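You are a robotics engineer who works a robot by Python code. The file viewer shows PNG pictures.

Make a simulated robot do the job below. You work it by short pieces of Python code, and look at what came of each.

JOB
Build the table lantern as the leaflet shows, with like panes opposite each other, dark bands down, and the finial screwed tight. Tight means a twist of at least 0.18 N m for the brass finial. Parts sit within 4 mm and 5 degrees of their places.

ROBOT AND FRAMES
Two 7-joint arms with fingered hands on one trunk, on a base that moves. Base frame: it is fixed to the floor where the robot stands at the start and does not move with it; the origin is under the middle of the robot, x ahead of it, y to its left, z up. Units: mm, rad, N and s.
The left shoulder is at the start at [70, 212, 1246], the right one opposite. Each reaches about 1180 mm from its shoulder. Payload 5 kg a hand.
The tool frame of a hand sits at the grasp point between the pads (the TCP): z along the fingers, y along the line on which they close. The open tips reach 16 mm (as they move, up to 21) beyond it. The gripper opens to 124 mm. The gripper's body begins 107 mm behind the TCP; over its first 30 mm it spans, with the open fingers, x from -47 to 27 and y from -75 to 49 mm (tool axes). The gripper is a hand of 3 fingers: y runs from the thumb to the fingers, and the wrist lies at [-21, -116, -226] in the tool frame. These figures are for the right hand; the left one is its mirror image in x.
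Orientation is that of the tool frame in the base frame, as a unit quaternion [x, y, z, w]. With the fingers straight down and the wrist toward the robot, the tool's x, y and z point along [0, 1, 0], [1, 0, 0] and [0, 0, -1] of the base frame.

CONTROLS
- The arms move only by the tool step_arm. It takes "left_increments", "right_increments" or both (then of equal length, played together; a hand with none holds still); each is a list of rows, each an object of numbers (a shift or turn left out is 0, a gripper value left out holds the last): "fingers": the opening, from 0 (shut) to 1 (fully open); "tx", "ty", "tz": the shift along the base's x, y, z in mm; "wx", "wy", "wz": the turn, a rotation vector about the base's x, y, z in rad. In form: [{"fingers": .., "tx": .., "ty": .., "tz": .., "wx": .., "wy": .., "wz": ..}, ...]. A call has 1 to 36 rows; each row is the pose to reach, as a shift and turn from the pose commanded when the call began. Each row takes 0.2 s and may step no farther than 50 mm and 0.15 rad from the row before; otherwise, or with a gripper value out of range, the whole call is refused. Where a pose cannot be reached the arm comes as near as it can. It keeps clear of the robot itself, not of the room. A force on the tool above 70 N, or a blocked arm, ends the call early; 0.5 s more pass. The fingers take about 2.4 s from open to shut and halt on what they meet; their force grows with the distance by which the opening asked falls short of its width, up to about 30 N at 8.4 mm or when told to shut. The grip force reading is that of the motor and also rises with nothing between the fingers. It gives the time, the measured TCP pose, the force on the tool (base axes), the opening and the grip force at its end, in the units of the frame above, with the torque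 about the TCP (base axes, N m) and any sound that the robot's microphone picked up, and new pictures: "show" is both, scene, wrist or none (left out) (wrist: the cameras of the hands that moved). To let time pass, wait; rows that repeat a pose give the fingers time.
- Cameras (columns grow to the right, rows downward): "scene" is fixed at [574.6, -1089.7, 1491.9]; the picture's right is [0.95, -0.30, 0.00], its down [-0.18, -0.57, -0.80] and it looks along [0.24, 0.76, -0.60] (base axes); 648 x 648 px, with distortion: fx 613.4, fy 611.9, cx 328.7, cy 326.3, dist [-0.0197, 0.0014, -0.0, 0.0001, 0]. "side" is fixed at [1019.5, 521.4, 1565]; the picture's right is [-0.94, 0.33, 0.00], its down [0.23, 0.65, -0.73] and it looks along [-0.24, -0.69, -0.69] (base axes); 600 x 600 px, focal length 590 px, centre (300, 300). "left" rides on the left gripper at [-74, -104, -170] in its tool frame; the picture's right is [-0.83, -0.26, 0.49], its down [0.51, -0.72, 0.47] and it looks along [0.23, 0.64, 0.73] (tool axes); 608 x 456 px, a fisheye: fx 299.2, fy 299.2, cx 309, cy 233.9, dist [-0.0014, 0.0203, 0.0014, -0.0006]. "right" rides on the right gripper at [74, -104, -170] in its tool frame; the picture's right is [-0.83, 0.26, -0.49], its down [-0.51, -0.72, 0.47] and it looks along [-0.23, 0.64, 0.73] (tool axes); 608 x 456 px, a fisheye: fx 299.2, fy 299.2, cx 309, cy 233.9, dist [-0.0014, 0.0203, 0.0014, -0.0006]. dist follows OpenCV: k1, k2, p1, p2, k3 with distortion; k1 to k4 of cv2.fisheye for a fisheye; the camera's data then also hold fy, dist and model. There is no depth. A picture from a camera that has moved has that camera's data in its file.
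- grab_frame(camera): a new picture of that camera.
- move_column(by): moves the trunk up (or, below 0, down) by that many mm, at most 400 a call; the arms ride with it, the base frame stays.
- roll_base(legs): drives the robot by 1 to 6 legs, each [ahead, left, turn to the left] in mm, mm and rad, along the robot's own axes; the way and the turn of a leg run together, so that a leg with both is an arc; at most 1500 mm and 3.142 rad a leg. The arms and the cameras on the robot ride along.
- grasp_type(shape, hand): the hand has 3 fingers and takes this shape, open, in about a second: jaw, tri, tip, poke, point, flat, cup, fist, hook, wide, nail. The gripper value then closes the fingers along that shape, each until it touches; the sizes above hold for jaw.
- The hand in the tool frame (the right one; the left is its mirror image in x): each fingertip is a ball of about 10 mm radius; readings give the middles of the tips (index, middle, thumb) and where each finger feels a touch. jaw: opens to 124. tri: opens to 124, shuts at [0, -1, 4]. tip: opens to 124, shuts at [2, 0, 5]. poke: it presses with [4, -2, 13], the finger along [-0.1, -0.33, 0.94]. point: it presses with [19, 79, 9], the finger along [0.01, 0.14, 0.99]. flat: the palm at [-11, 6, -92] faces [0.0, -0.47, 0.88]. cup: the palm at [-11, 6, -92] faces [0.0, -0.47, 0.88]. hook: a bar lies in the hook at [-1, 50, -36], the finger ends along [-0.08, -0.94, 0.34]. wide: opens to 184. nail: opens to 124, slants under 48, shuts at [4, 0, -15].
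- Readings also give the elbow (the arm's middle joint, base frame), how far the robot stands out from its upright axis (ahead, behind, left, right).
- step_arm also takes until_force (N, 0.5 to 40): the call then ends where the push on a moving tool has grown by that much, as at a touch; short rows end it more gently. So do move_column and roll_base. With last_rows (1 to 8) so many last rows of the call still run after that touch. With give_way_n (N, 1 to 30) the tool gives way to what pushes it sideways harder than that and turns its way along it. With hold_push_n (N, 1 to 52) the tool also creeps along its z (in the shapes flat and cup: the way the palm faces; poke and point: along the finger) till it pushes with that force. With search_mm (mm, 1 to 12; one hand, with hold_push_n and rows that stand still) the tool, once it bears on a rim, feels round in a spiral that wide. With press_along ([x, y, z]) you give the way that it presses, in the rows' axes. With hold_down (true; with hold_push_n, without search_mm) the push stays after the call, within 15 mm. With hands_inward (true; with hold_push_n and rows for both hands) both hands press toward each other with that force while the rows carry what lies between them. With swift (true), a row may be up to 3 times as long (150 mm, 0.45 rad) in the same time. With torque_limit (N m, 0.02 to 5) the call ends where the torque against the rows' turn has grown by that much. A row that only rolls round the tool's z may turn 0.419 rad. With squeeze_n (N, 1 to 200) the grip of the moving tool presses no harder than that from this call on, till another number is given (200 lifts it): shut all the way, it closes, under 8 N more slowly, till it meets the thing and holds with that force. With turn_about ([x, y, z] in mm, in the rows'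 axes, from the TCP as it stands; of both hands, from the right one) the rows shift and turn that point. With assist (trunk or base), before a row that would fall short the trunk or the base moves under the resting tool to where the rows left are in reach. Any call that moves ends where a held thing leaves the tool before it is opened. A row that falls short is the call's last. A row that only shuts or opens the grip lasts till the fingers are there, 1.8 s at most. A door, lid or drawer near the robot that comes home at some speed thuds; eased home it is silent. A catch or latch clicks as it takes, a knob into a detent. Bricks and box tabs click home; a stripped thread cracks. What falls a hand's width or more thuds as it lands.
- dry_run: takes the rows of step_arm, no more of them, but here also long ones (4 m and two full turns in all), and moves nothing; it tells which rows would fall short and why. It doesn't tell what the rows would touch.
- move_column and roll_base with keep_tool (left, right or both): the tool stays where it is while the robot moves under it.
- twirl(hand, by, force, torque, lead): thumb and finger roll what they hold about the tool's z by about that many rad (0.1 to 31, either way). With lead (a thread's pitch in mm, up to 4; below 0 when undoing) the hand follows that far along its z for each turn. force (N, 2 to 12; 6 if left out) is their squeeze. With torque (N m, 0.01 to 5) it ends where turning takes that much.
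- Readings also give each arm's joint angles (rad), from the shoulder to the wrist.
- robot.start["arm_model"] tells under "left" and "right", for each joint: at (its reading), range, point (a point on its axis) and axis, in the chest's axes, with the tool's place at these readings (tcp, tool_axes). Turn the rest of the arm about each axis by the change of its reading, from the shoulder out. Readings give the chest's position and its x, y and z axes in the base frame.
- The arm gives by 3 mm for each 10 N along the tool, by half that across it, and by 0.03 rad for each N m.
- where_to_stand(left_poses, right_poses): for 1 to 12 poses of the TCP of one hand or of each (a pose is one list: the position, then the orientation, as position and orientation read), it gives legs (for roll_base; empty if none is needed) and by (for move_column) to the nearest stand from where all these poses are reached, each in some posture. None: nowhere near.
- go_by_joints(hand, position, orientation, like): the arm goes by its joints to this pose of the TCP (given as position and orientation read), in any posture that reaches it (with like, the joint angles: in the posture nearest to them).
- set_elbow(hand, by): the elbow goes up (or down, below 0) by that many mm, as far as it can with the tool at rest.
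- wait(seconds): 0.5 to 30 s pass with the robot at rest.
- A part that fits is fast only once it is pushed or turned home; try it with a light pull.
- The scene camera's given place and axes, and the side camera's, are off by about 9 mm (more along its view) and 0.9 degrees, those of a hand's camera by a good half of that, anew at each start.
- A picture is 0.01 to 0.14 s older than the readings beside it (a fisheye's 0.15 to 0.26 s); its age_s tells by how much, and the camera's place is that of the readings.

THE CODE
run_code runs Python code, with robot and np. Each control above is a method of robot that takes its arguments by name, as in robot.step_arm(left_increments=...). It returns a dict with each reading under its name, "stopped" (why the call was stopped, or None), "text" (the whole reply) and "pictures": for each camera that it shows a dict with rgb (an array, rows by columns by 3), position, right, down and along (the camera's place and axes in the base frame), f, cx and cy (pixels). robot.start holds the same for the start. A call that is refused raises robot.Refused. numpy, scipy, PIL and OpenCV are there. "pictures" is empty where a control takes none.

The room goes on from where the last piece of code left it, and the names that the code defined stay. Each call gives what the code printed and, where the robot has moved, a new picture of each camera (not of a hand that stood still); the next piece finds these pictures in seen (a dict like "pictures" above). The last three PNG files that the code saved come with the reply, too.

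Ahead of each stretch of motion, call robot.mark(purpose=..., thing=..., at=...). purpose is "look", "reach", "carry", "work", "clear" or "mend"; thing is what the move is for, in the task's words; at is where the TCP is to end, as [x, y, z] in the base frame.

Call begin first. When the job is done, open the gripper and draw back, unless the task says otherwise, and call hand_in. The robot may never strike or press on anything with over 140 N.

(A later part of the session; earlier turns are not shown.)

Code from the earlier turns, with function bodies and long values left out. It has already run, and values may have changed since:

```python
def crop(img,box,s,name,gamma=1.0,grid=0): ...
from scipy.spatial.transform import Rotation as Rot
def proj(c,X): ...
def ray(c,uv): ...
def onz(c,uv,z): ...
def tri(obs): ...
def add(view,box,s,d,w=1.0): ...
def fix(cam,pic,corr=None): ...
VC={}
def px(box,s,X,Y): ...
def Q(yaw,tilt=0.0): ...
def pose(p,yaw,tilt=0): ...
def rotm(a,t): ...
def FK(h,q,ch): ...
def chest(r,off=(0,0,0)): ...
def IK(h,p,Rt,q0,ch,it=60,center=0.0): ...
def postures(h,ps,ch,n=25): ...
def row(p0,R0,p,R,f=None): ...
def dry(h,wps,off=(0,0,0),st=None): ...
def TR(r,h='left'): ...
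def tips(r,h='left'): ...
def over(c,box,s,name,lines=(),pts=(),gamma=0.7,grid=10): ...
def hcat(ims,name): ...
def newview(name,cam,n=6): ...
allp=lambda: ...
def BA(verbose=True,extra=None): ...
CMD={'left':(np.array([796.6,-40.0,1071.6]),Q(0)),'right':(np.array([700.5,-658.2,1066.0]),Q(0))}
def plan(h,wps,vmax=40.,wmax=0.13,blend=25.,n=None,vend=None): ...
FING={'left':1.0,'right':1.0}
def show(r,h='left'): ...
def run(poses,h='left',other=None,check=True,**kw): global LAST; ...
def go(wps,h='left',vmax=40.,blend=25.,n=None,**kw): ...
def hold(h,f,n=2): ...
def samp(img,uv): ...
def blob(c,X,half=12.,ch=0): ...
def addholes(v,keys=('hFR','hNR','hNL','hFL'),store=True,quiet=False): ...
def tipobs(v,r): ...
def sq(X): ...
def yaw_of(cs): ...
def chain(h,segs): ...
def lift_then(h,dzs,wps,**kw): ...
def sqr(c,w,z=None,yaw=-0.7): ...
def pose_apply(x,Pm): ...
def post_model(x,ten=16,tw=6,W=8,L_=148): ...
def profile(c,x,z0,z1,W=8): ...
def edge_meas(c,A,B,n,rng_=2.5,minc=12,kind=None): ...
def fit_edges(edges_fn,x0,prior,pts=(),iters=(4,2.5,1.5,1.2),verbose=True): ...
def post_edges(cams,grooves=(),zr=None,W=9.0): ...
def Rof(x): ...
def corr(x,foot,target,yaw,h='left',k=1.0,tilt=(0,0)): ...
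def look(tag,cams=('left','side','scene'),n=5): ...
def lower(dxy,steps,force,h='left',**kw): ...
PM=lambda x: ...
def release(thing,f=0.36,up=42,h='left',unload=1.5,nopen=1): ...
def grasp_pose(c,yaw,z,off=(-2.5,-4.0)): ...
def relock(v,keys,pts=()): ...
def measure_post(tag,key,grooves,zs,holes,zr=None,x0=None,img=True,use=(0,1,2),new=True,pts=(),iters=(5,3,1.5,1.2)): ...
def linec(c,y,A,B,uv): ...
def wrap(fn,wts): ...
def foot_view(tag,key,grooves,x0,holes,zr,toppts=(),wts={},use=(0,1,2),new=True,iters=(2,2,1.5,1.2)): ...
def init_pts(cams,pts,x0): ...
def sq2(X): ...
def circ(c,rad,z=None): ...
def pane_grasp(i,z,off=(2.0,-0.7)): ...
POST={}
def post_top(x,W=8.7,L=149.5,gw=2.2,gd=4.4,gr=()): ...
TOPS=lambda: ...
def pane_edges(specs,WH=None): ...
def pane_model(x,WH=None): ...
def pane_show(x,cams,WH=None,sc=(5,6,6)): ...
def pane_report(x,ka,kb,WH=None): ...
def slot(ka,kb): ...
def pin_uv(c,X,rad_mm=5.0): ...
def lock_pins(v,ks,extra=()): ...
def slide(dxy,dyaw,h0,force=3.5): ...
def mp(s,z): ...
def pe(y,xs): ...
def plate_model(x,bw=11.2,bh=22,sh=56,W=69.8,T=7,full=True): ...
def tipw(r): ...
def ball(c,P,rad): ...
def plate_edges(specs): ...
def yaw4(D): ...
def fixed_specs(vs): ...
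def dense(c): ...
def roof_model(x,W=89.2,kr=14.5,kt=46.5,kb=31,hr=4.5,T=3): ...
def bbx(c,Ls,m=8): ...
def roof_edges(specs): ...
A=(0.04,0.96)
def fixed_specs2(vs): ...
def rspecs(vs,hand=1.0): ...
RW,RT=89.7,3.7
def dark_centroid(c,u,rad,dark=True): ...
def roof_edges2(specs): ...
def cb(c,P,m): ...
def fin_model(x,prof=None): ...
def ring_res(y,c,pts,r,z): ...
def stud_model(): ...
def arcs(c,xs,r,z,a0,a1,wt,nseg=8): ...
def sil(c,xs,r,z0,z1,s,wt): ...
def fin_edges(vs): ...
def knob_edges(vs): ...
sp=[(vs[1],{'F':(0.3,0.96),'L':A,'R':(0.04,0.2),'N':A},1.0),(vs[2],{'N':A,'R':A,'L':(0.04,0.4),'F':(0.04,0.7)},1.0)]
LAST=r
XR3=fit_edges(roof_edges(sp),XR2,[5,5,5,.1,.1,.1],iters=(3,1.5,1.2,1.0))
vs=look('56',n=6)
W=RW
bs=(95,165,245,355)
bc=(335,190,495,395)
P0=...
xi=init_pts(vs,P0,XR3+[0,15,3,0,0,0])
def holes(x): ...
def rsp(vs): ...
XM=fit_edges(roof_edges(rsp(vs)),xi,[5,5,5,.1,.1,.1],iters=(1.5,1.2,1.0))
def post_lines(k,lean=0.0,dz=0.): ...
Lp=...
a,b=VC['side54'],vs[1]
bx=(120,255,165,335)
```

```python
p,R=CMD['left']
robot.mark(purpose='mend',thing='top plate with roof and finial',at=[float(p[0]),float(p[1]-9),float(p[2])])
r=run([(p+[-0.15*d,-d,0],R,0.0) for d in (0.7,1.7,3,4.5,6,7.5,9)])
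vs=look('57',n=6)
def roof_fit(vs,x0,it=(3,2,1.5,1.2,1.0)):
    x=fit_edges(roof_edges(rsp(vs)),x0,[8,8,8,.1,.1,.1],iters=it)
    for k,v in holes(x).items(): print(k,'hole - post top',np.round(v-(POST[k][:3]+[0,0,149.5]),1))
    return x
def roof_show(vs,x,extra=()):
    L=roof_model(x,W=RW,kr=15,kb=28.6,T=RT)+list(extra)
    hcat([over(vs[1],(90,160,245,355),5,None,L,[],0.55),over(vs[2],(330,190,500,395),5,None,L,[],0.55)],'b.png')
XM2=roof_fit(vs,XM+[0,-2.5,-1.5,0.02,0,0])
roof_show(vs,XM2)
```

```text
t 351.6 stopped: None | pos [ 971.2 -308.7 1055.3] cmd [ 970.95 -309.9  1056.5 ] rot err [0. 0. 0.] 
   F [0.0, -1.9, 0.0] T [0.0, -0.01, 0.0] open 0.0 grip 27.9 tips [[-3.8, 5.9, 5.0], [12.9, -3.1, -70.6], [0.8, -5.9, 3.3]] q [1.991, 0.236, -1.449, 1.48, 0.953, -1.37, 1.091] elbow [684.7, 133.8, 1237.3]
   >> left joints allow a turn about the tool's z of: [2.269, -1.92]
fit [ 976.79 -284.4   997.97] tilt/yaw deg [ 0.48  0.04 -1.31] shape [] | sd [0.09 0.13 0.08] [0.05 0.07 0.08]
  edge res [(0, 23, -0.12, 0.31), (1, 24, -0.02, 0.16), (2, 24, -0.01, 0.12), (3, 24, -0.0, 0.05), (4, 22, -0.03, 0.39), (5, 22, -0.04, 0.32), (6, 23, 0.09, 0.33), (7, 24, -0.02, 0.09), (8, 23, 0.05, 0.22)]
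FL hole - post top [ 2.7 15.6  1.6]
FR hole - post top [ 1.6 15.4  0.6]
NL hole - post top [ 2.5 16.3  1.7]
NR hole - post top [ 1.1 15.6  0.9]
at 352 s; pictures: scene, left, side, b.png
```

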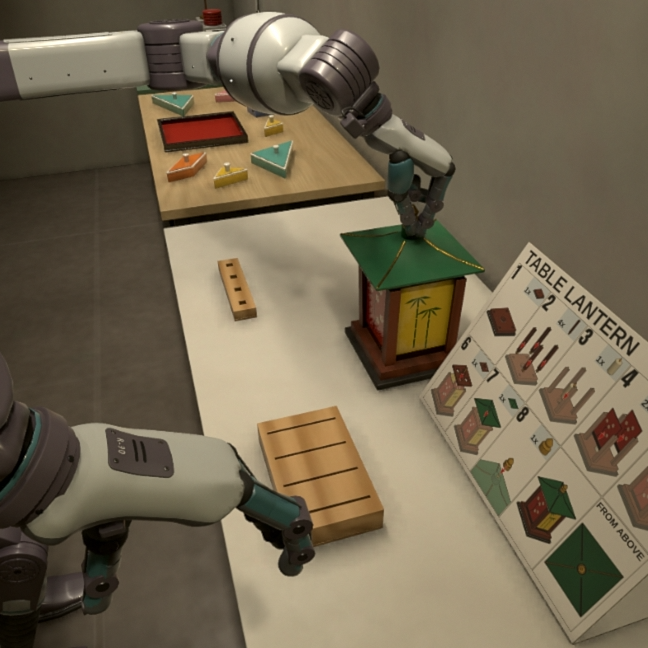

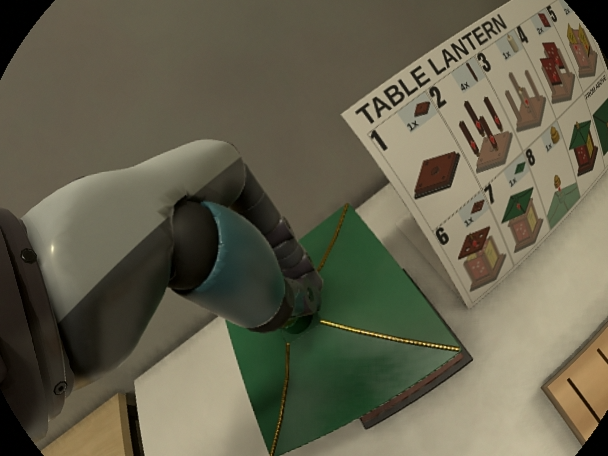

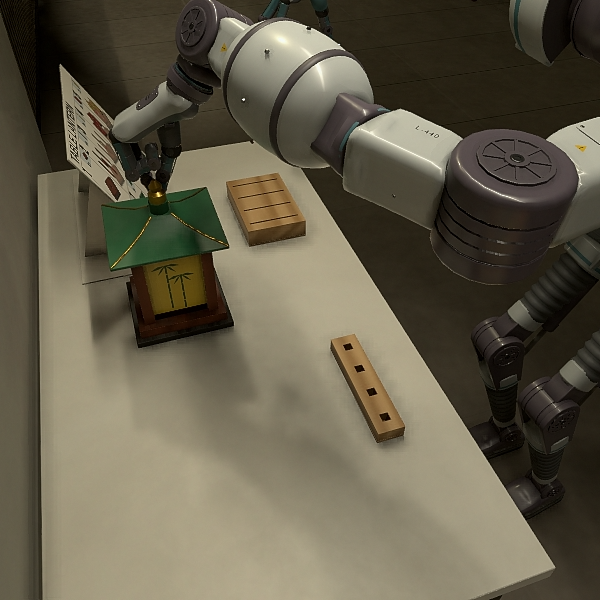

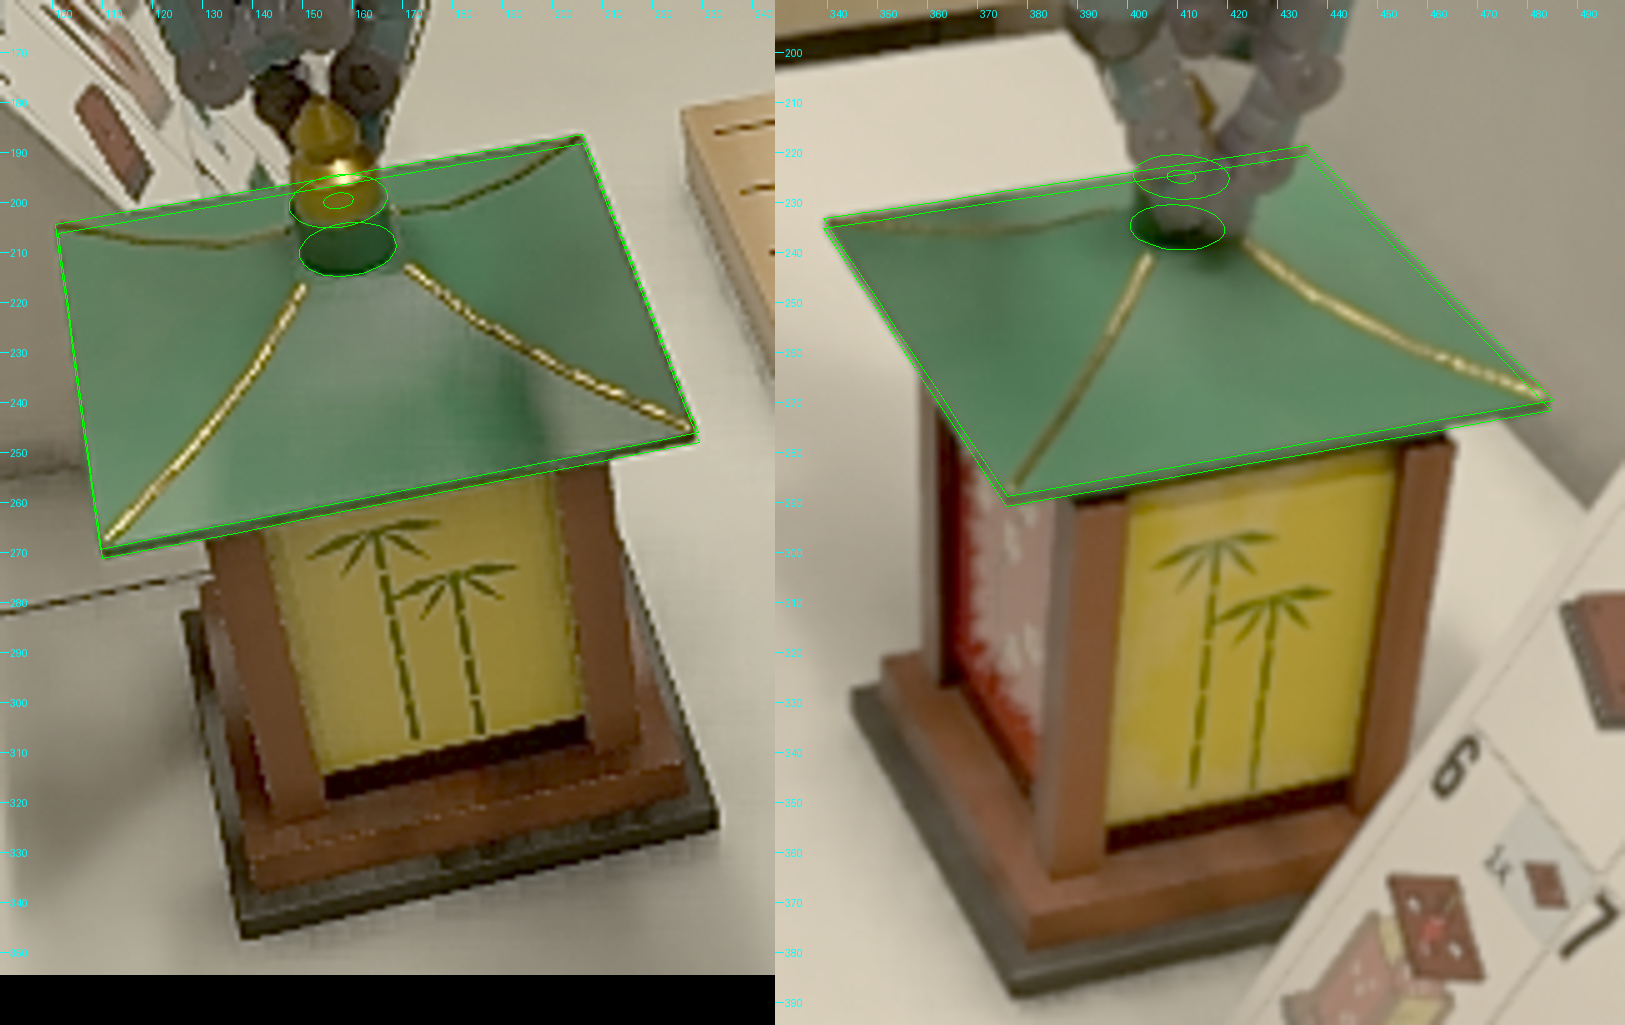

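```python
p,R=CMD['left']
am=robot.start['arm_model']['left']
print([j['range'] for j in (am['joints'] if isinstance(am,dict) and 'joints' in am else am)] if True else '')
for yw_ in(90,75,-90):
    Rt=Q(yw_); Rk=Rot.from_rotvec([np.radians(-5.5),0,0])*Rt
    rows=[row(p,R,a,b,None) for a,b in [(p+[0,0,60],R),(np.array([977,-285,1115.]),Q((yw_-10)/2)),(np.array([977,-285,1115.]),Rt),(np.array([977,-285,1054.]),Rt),(np.array([977,-277,1060.]),Rk),(np.array([975,-293,1060.]),Rk),(np.array([975,-300,1054.]),Rt)]]
    print(yw_,robot.dry_run(left_increments=rows)['text'])
```

```text
Traceback (most recent call last):
  File "code133", line 3, in <module>
    print([j['range'] for j in (am['joints'] if isinstance(am,dict) and 'joints' in am else am)] if True else '')
           ~^^^^^^^^^
TypeError: string indices must be integers, not 'str'
at 352 s; pictures: none, as the robot has not moved
```

```python
print(am.keys(), am.get('range'))
for yw_ in(90,75,-90):
    Rt=Q(yw_); Rk=Rot.from_rotvec([np.radians(-5.5),0,0])*Rt
    rows=[row(p,R,a,b,None) for a,b in [(p+[0,0,60],R),(np.array([977,-285,1115.]),Q((yw_-10)/2)),(np.array([977,-285,1115.]),Rt),(np.array([977,-285,1054.]),Rt),(np.array([977,-277,1060.]),Rk),(np.array([975,-293,1060.]),Rk),(np.array([975,-300,1054.]),Rt)]]
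    print(yw_,robot.dry_run(left_increments=rows)['text'])
```

```text
dict_keys(['at', 'range', 'point', 'axis', 'slides', 'tcp', 'tool_axes']) [[-1.15192, 2.96706], [-0.40143, 2.56563], [-2.56563, 2.56563], [0.03491, 2.51327], [-2.86234, 2.86234], [-2.00713, 2.00713], [-3.00197, 3.00197]]
90 every row is in reach
left fingertips at the last pose, as now bent (base frame): [[979.0, -293.0, 1048.0], [963.0, -302.0, 1124.0], [974.0, -304.0, 1050.0]]
75 every row is in reach
left fingertips at the last pose, as now bent (base frame): [[981.0, -295.0, 1048.0], [963.0, -299.0, 1124.0], [973.0, -304.0, 1050.0]]
-90 every row is in reach
left fingertips at the last pose, as now bent (base frame): [[971.0, -305.0, 1048.0], [987.0, -296.0, 1124.0], [976.0, -294.0, 1050.0]]
at 352 s; pictures: scene, side
```

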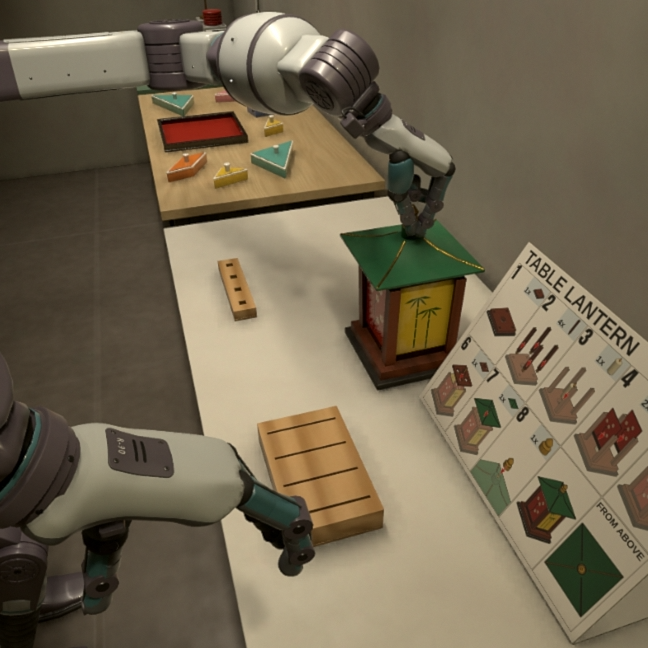

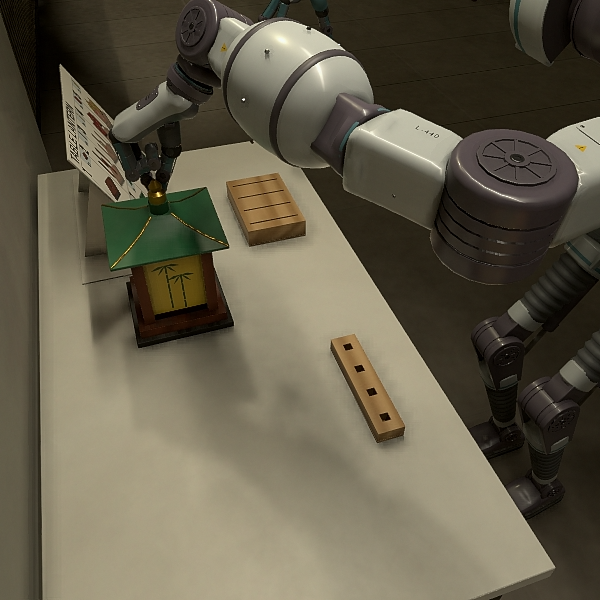

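```python
p,R=CMD['left']
FK=pose_apply(XM2,np.array([[0,0,46.2+7]]))[0]; print(FK)
YW=80.
robot.mark(purpose='mend',thing='top plate with roof and finial',at=[float(FK[0]),float(FK[1]),1055.])
ps=lift_then('left',[4,14,30],[(p+[0,-1,54],Q(0),0.15),(np.array([FK[0],FK[1],1114]),Q(YW),1.0)],vmax=40,blend=15)
ps=[(a+([0,-1.5,0] if i<3 else [0,0,0]),b,f) for i,(a,b,f) in enumerate(ps)]
for a in ps: print(np.round(a[0]),round(a[2],2),end=';')
r=run(ps)
r=robot.grasp_type(shape='tri',hand='left'); LAST=r; FING['left']=1.0; show(r,'left')
vs=look('58',n=6)
XM3=roof_fit(vs,XM2,(1.5,1.2,1.0))
roof_show(vs,XM3)
over(vs[0],(200,150,500,456),3,'a.png',roof_model(XM3,W=RW,kr=15,kb=28.6,T=RT)+[pose_apply(XM3,l) for l in fin_model(np.r_[0,0,46.2,0,0,0])],[],0.6)
```

```text
[ 976.83 -284.84 1051.16]
[ 971. -311. 1060.] 0.0;[ 971. -311. 1070.] 0.0;[ 971. -311. 1086.] 0.0;[ 971. -310. 1092.] 0.04;[ 971. -311. 1106.] 0.12;[ 971. -309. 1111.] 0.2;[ 972. -307. 1111.] 0.27;[ 972. -305. 1111.] 0.35;[ 973. -303. 1112.] 0.42;[ 973. -300. 1112.] 0.49;[ 974. -298. 1112.] 0.56;[ 974. -296. 1113.] 0.64;[ 975. -294. 1113.] 0.71;[ 975. -292. 1113.] 0.78;[ 976. -289. 1113.] 0.85;[ 976. -287. 1114.] 0.93;[ 977. -285. 1114.] 0.98;[ 977. -285. 1114.] 1.0;t 355.6 stopped: None | pos [ 976.3 -284.6 1113.9] cmd [ 976.83 -284.84 1114.  ] rot err [-0.23  0.02 -0.21] 
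   F [0.8, -0.3, 0.3] T [0.01, 0.01, -0.02] open 68.8 grip 0.0 tips [[0.0, 45.2, 5.0], [11.9, -4.2, -57.2], [0.9, -46.1, 2.9]] q [2.238, -0.126, -1.738, 0.908, 1.393, -2.011, 2.309] elbow [673.8, -37.2, 1340.8]
   >> left joints allow a turn about the tool's z of: [3.84, -0.349]
t 356.6 stopped: None | pos [ 976.4 -284.4 1114.4] cmd [ 976.83 -284.84 1114.  ] rot err [-0.23  0.02 -0.21] 
   F [0.0, -0.6, -0.6] T [0.01, -0.03, -0.04] open 115.6 grip 0.0 tips [[-12.2, 70.9, 4.9], [12.4, 65.3, 5.5], [0.5, -72.6, 1.6]] q [2.238, -0.126, -1.738, 0.908, 1.391, -2.011, 2.307] elbow [673.8, -37.2, 1340.8]
fit [ 976.74 -289.38  997.75] tilt/yaw deg [ 0.11  0.07 -1.07] shape [] | sd [0.09 0.16 0.09] [0.07 0.08 0.09]
  edge res [(0, 22, -0.18, 0.34), (1, 24, -0.09, 0.35), (2, 11, -0.01, 0.05), (3, 24, 0.01, 0.07), (4, 7, 0.04, 0.96), (5, 21, 0.0, 0.24), (6, 24, 0.09, 0.23), (7, 14, -0.08, 0.07), (8, 23, 0.06, 0.06)]
FL hole - post top [ 2.4 10.7  1. ]
FR hole - post top [ 1.7 10.6  0.7]
NL hole - post top [ 2.2 11.   1.1]
NR hole - post top [ 1.2 10.3  1. ]
at 360 s; pictures: scene, left, side, b.png, a.png
```

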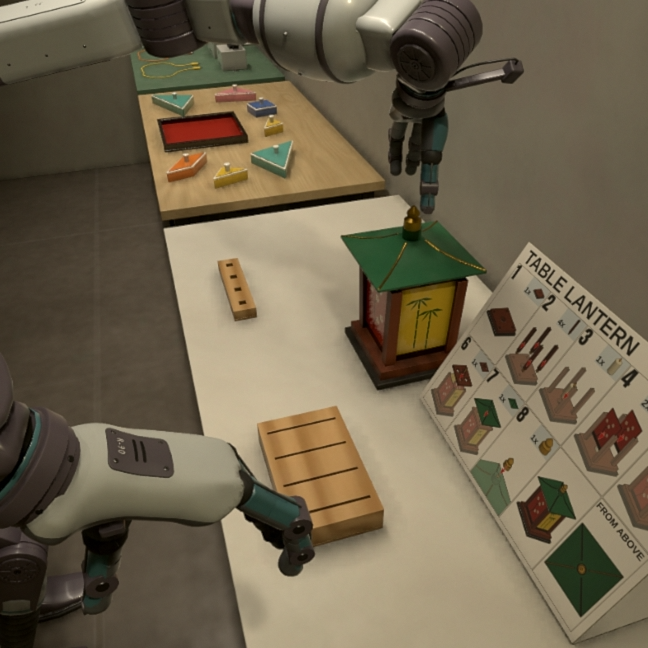

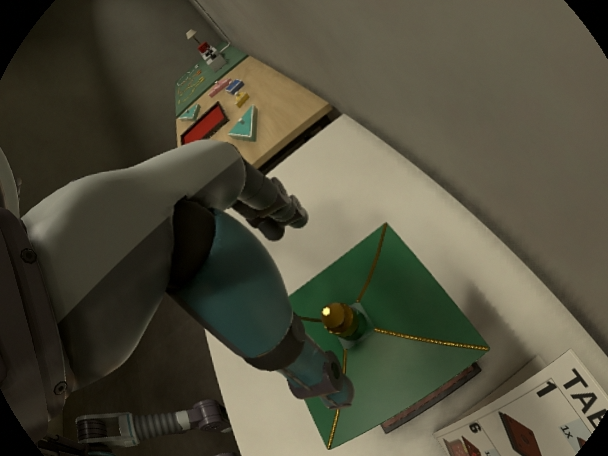

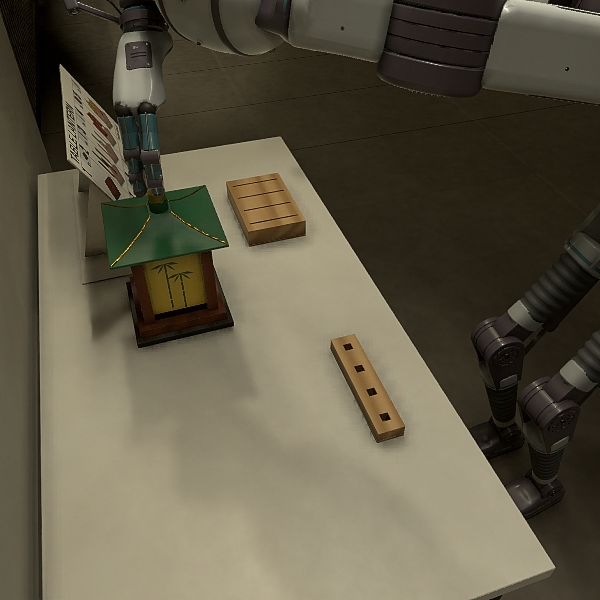

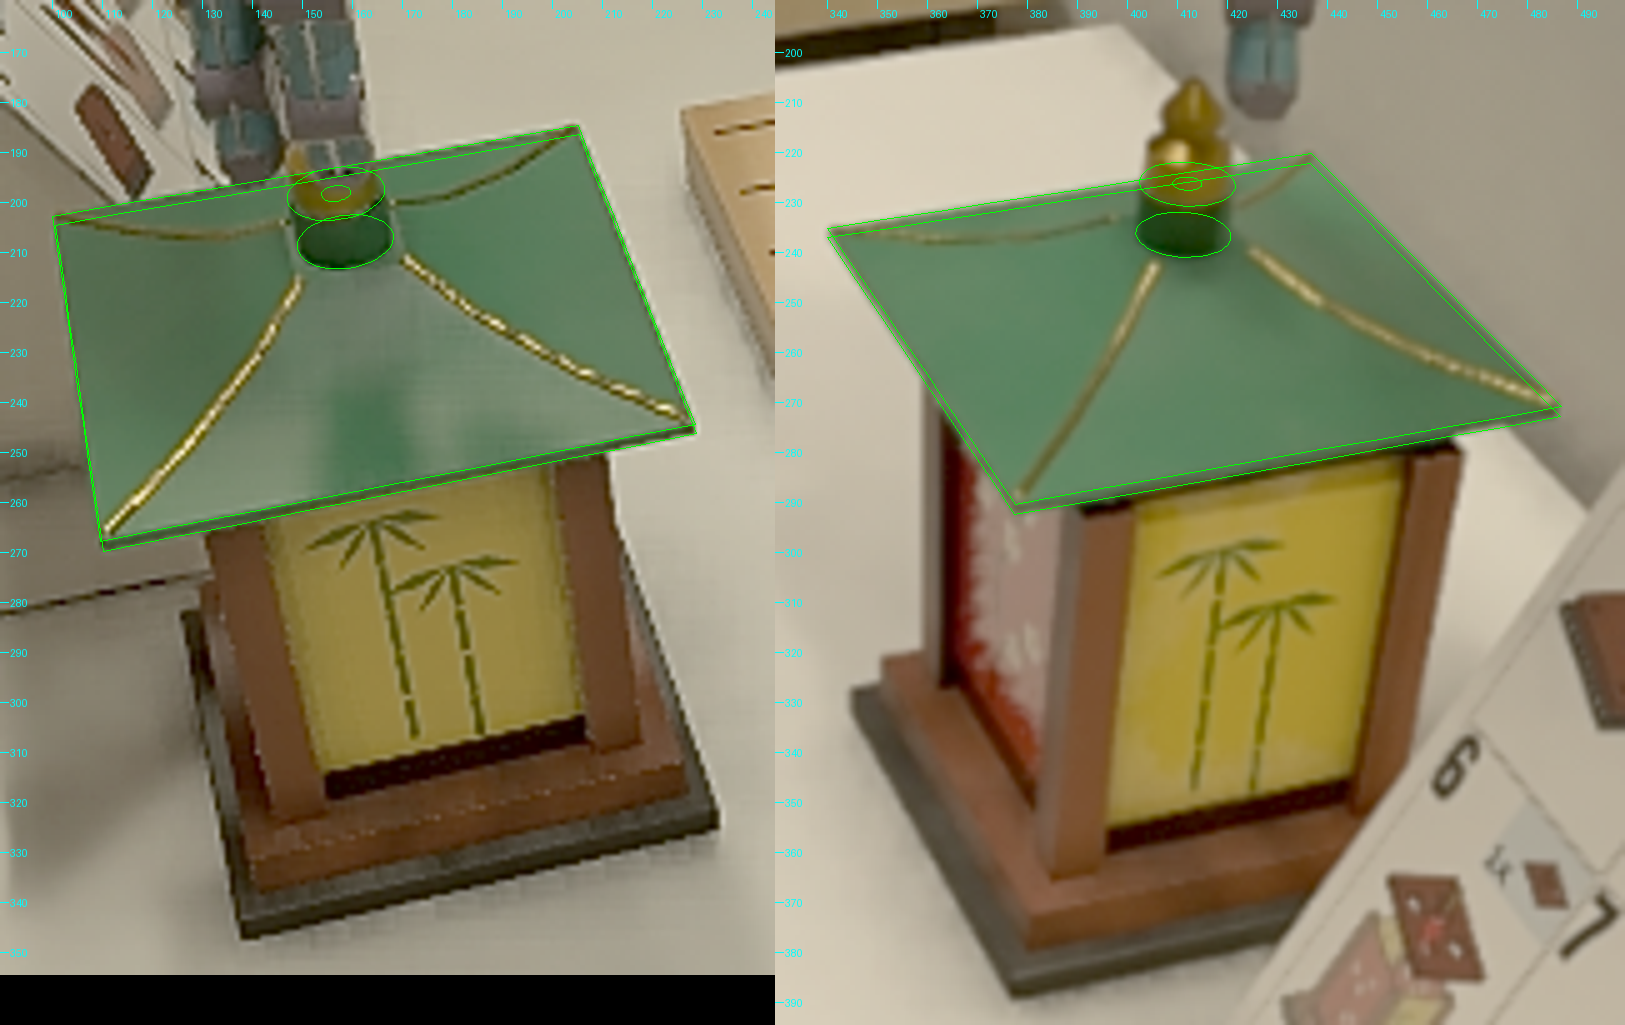

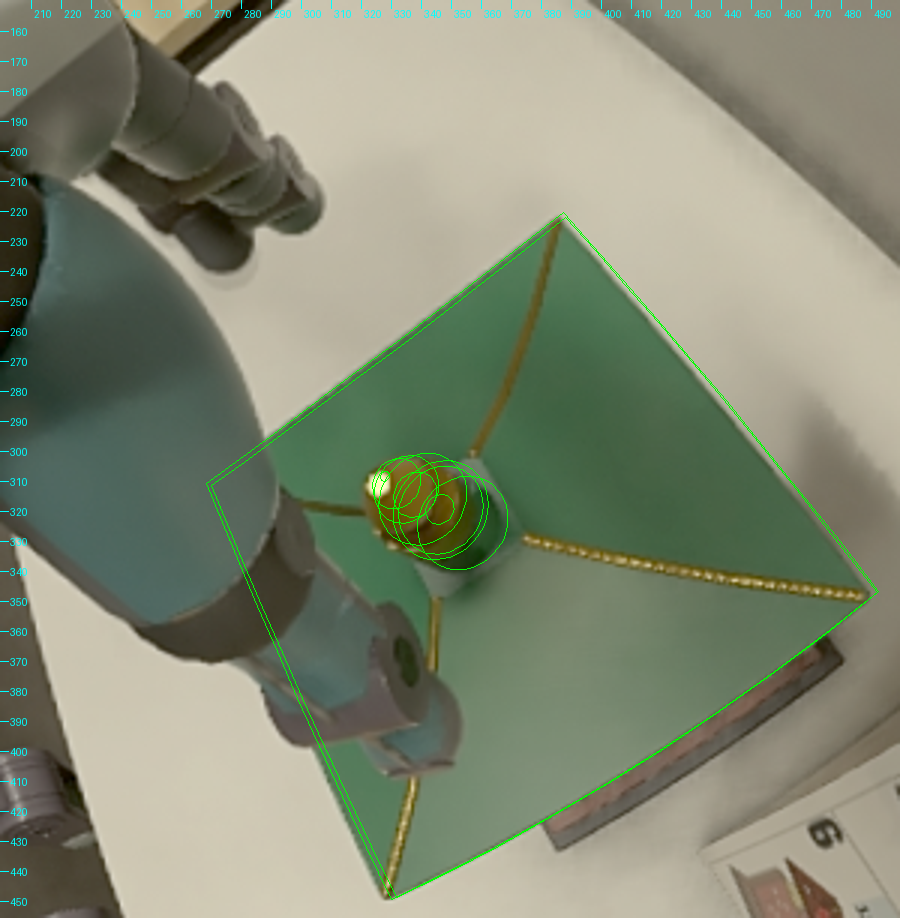

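```python
FK=pose_apply(XM3,np.array([[0,0,46.2+7]]))[0]; print(FK)
gp,gR=grasp_pose(FK+[-0.5,-1.2,0],YW,1055.,(0.0,1.0))
p,R=CMD['left']
zs=[56,50,43,35,27,19,12,6,2,0,0]; fs=[0.9,0.8,0.7,0.6,0.5,0.42,0.36,0.34,0.34,0.34,0.34]
ps=[(np.r_[p[:2]+(gp[:2]-p[:2])*min(1,(i+1)/5),gp[2]+z],gR,f) for i,(z,f) in enumerate(zip(zs,fs))]
r=run(ps)
vs=look('59',n=6)
def rsp(vs): return [(vs[1],{'F':(0.3,0.96),'L':A,'R':(0.04,0.15),'N':A},1.0),(vs[1],{'R':(0.7,0.96)},1.0),(vs[2],{'N':A,'R':A,'L':(0.04,0.4),'F':(0.04,0.7)},1.0)]
XM4=roof_fit(vs,XM3+[0,-1,0,0,0,0],(2,1.5,1.2,1.0))
FK=pose_apply(XM4,np.array([[0,0,46.2+7]]))[0]; p,R=TR(r); print('collar in tool',R.inv().apply(FK-p), R.inv().apply(FK-CMD['left'][0]))
tw=np.array(tips(r))
def finl(x): return [pose_apply(x,l) for l in fin_model(np.r_[0,0,46.2,0,0,0])]
hcat([over(vs[0],(250,230,380,370),6,None,finl(XM4)+[ball(vs[0],t,8) for t in tw],tw,0.6),over(vs[2],cb(vs[2],FK,35),11,None,finl(XM4)+[ball(vs[2],t,8) for t in tw],tw,0.6)],'a.png')
roof_show(vs,XM4)
```

```text
[ 976.81 -289.48 1050.95]
t 365.1 stopped: None | pos [ 976.2 -290.  1053.6] cmd [ 976.13 -291.67 1055.  ] rot err [-0.23  0.02 -0.21] 
   F [-0.7, 0.5, 0.4] T [0.01, -0.02, -0.03] open 41.9 grip 0.1 tips [[-11.7, 31.1, 5.4], [13.5, 31.7, 4.6], [0.8, -31.7, 4.5]] q [2.161, -0.134, -1.763, 0.915, 1.363, -1.962, 2.347] elbow [678.4, -37.5, 1307.3]
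   >> left joints allow a turn about the tool's z of: [3.84, -0.524]
fit [ 976.77 -289.6   997.75] tilt/yaw deg [ 0.04  0.07 -1.14] shape [] | sd [0.09 0.13 0.08] [0.05 0.07 0.08]
  edge res [(0, 23, -0.19, 0.25), (1, 23, -0.02, 0.34), (2, 24, -0.01, 0.09), (3, 24, 0.01, 0.06), (4, 23, 0.01, 0.31), (5, 21, -0.01, 0.27), (6, 24, 0.12, 0.23), (7, 24, -0.01, 0.08), (8, 24, 0.07, 0.19)]
FL hole - post top [ 2.5 10.4  0.9]
FR hole - post top [ 1.7 10.3  0.8]
NL hole - post top [ 2.3 10.8  1.1]
NR hole - post top [ 1.2 10.1  1.1]
collar in tool [-0.56  0.48  2.64] [-0.33  2.14  4.04]
at 365 s; pictures: scene, left, side, a.png, b.png
```

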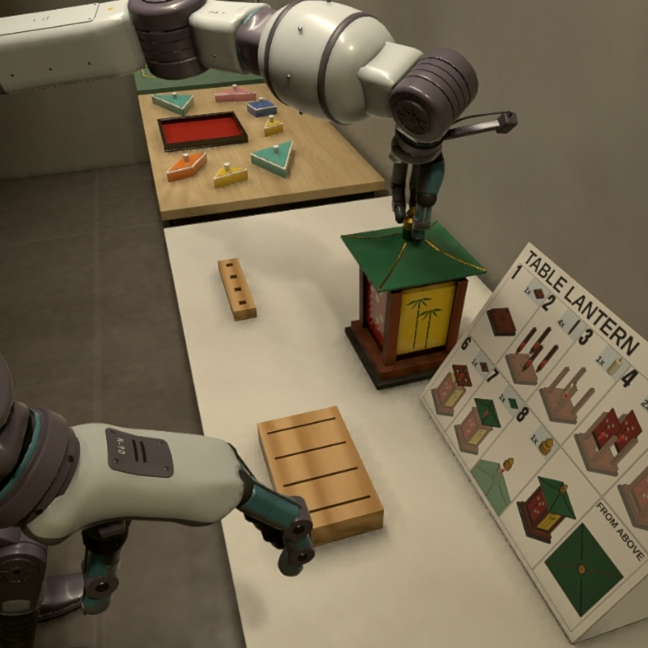

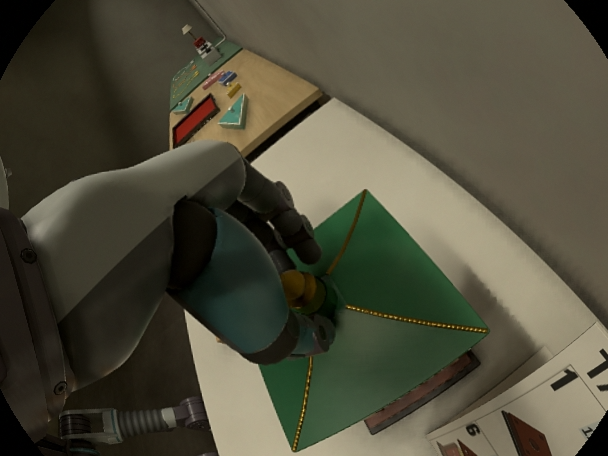

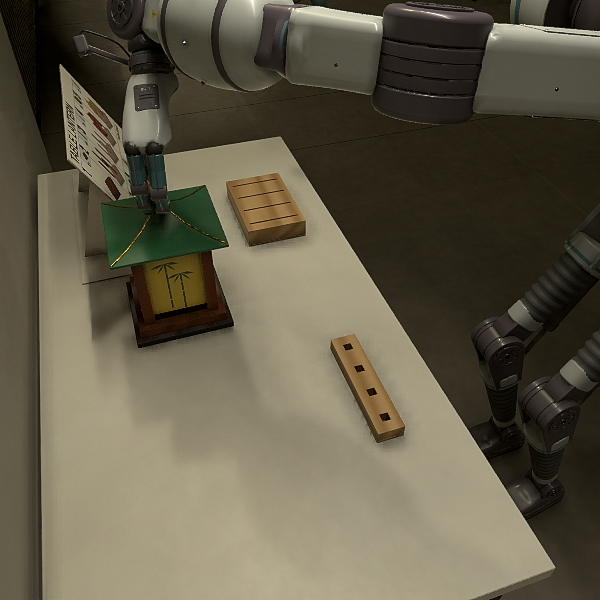

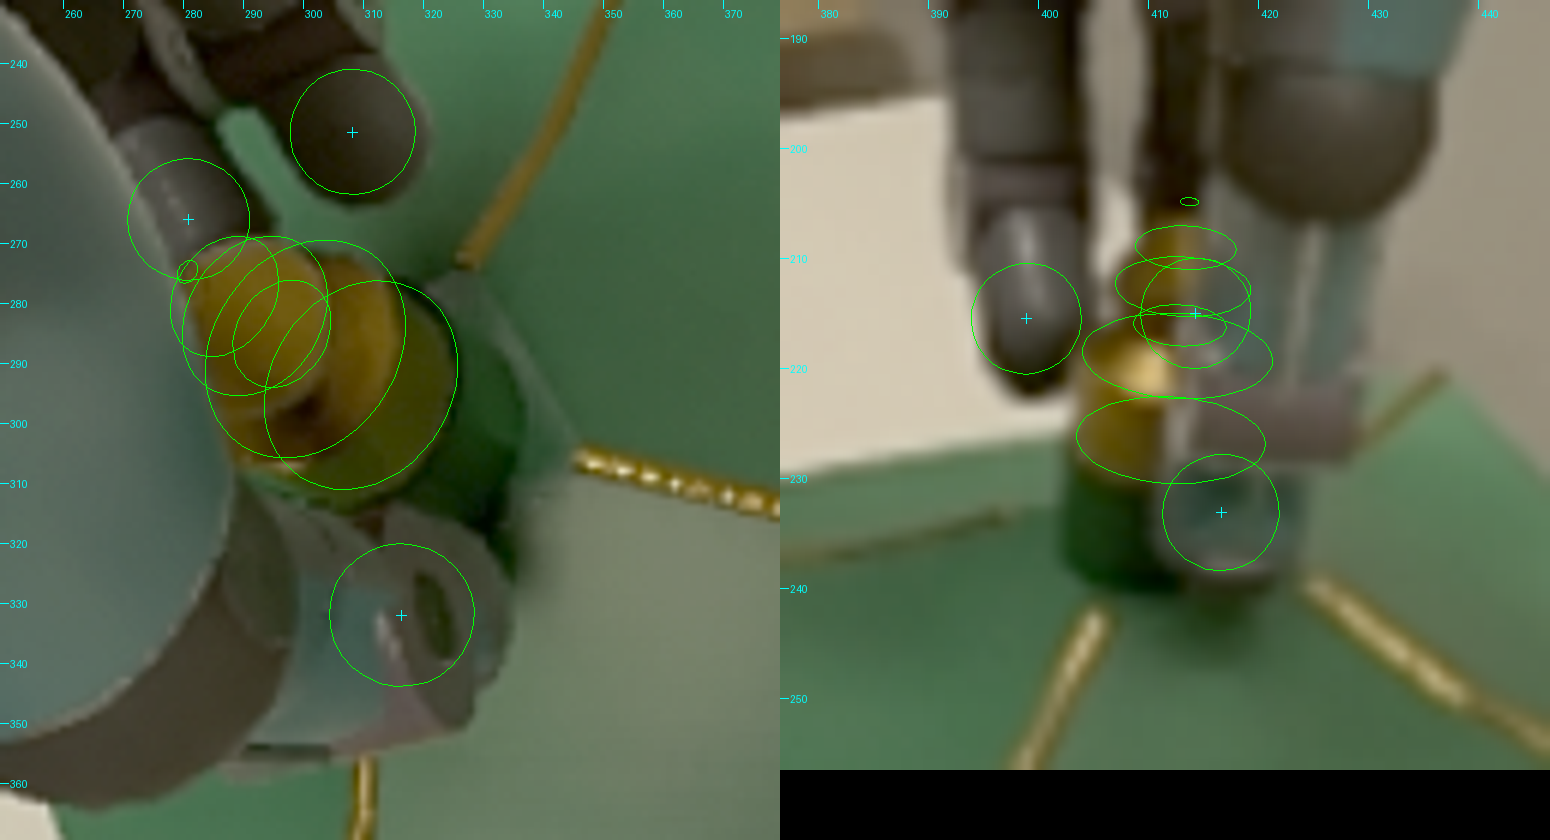

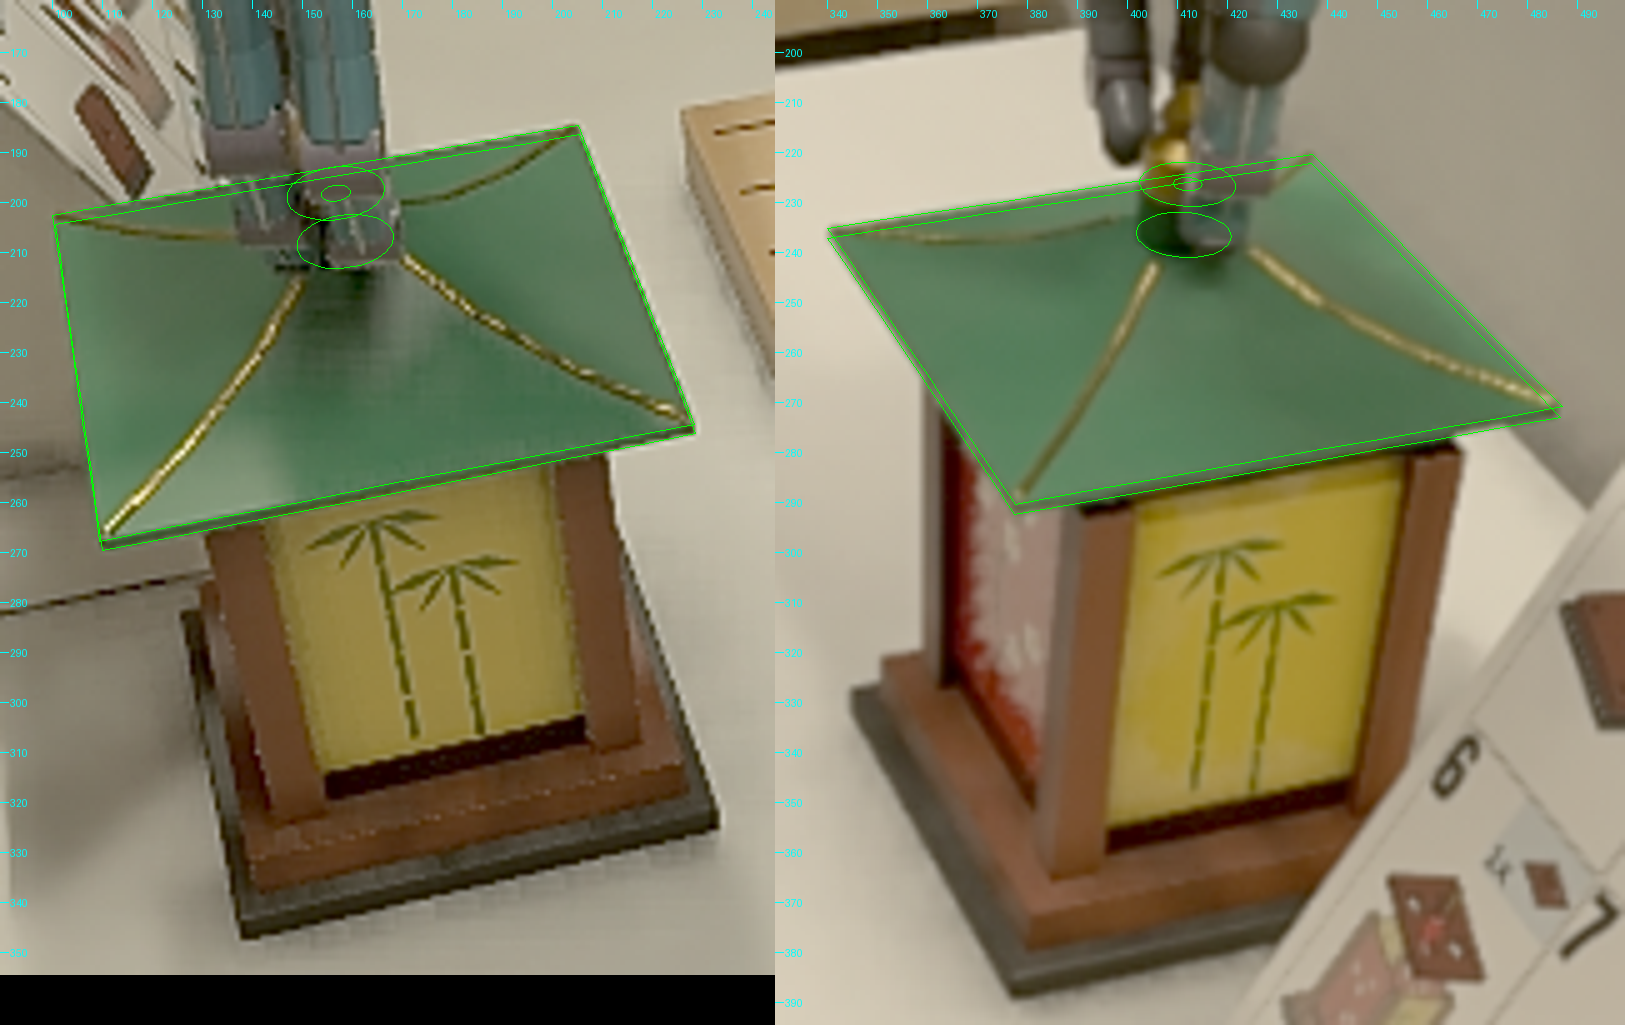

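```python
p,R=CMD['left']
p2=p+[0.9,-0.1,0]
r=run([(p2,R,0.27),(p2,R,0.0),(p2,R,0.0),(p2,R,0.0)],squeeze_n=7)
vs=look('60',n=6)
XM5=roof_fit(vs,XM4,(2,1.5,1.2,1.0))
FK=pose_apply(XM5,np.array([[0,0,46.2+7]]))[0]; p,R=TR(r); print('collar in tool',R.inv().apply(FK-p), R.inv().apply(FK-CMD['left'][0]))
tw=np.array(tips(r))
hcat([over(vs[0],(250,230,380,370),6,None,finl(XM5)+[ball(vs[0],t,8) for t in tw],tw,0.6),over(vs[2],cb(vs[2],FK,35),11,None,finl(XM5)+[ball(vs[2],t,8) for t in tw],tw,0.6)],'a.png')
```

```text
t 367.5 stopped: None | pos [ 976.8 -290.9 1058.8] cmd [ 977.03 -291.77 1055.  ] rot err [-0.24 -0.09  0.13] 
   F [0.3, -0.8, 11.8] T [-0.05, -0.06, 0.19] open 7.8 grip 0.6 tips [[-14.7, 13.9, 5.5], [12.5, 14.2, 4.6], [-3.7, -21.6, 5.1]] q [2.166, -0.138, -1.761, 0.902, 1.363, -1.967, 2.342] elbow [676.0, -40.8, 1309.6]
   >> left_mean force: [-0.58, -0.2, 7.92]
   >> left_touch: [-, -, [-2.3, -14.0, 5.2]]
   >> left joints allow a turn about the tool's z of: [3.84, -0.524]
fit [ 978.63 -287.79  997.63] tilt/yaw deg [0.43 0.16 0.53] shape [] | sd [0.1  0.15 0.09] [0.06 0.07 0.09]
  edge res [(0, 14, -0.39, 0.39), (1, 21, -0.01, 0.18), (2, 24, -0.0, 0.09), (3, 24, -0.05, 0.14), (4, 23, -0.08, 0.19), (5, 21, 0.02, 0.25), (6, 18, 0.06, 0.57), (7, 24, 0.08, 0.07), (8, 23, 0.14, 0.21)]
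FL hole - post top [ 2.8 14.   1.1]
FR hole - post top [ 5.2 13.8  0.2]
NL hole - post top [ 2.5 11.1  1.4]
NR hole - post top [ 4.6 10.4  0.7]
collar in tool [-1.47  3.04  7.96] [-1.1   3.84  4.16]
at 371 s; pictures: scene, left, side, a.png
```

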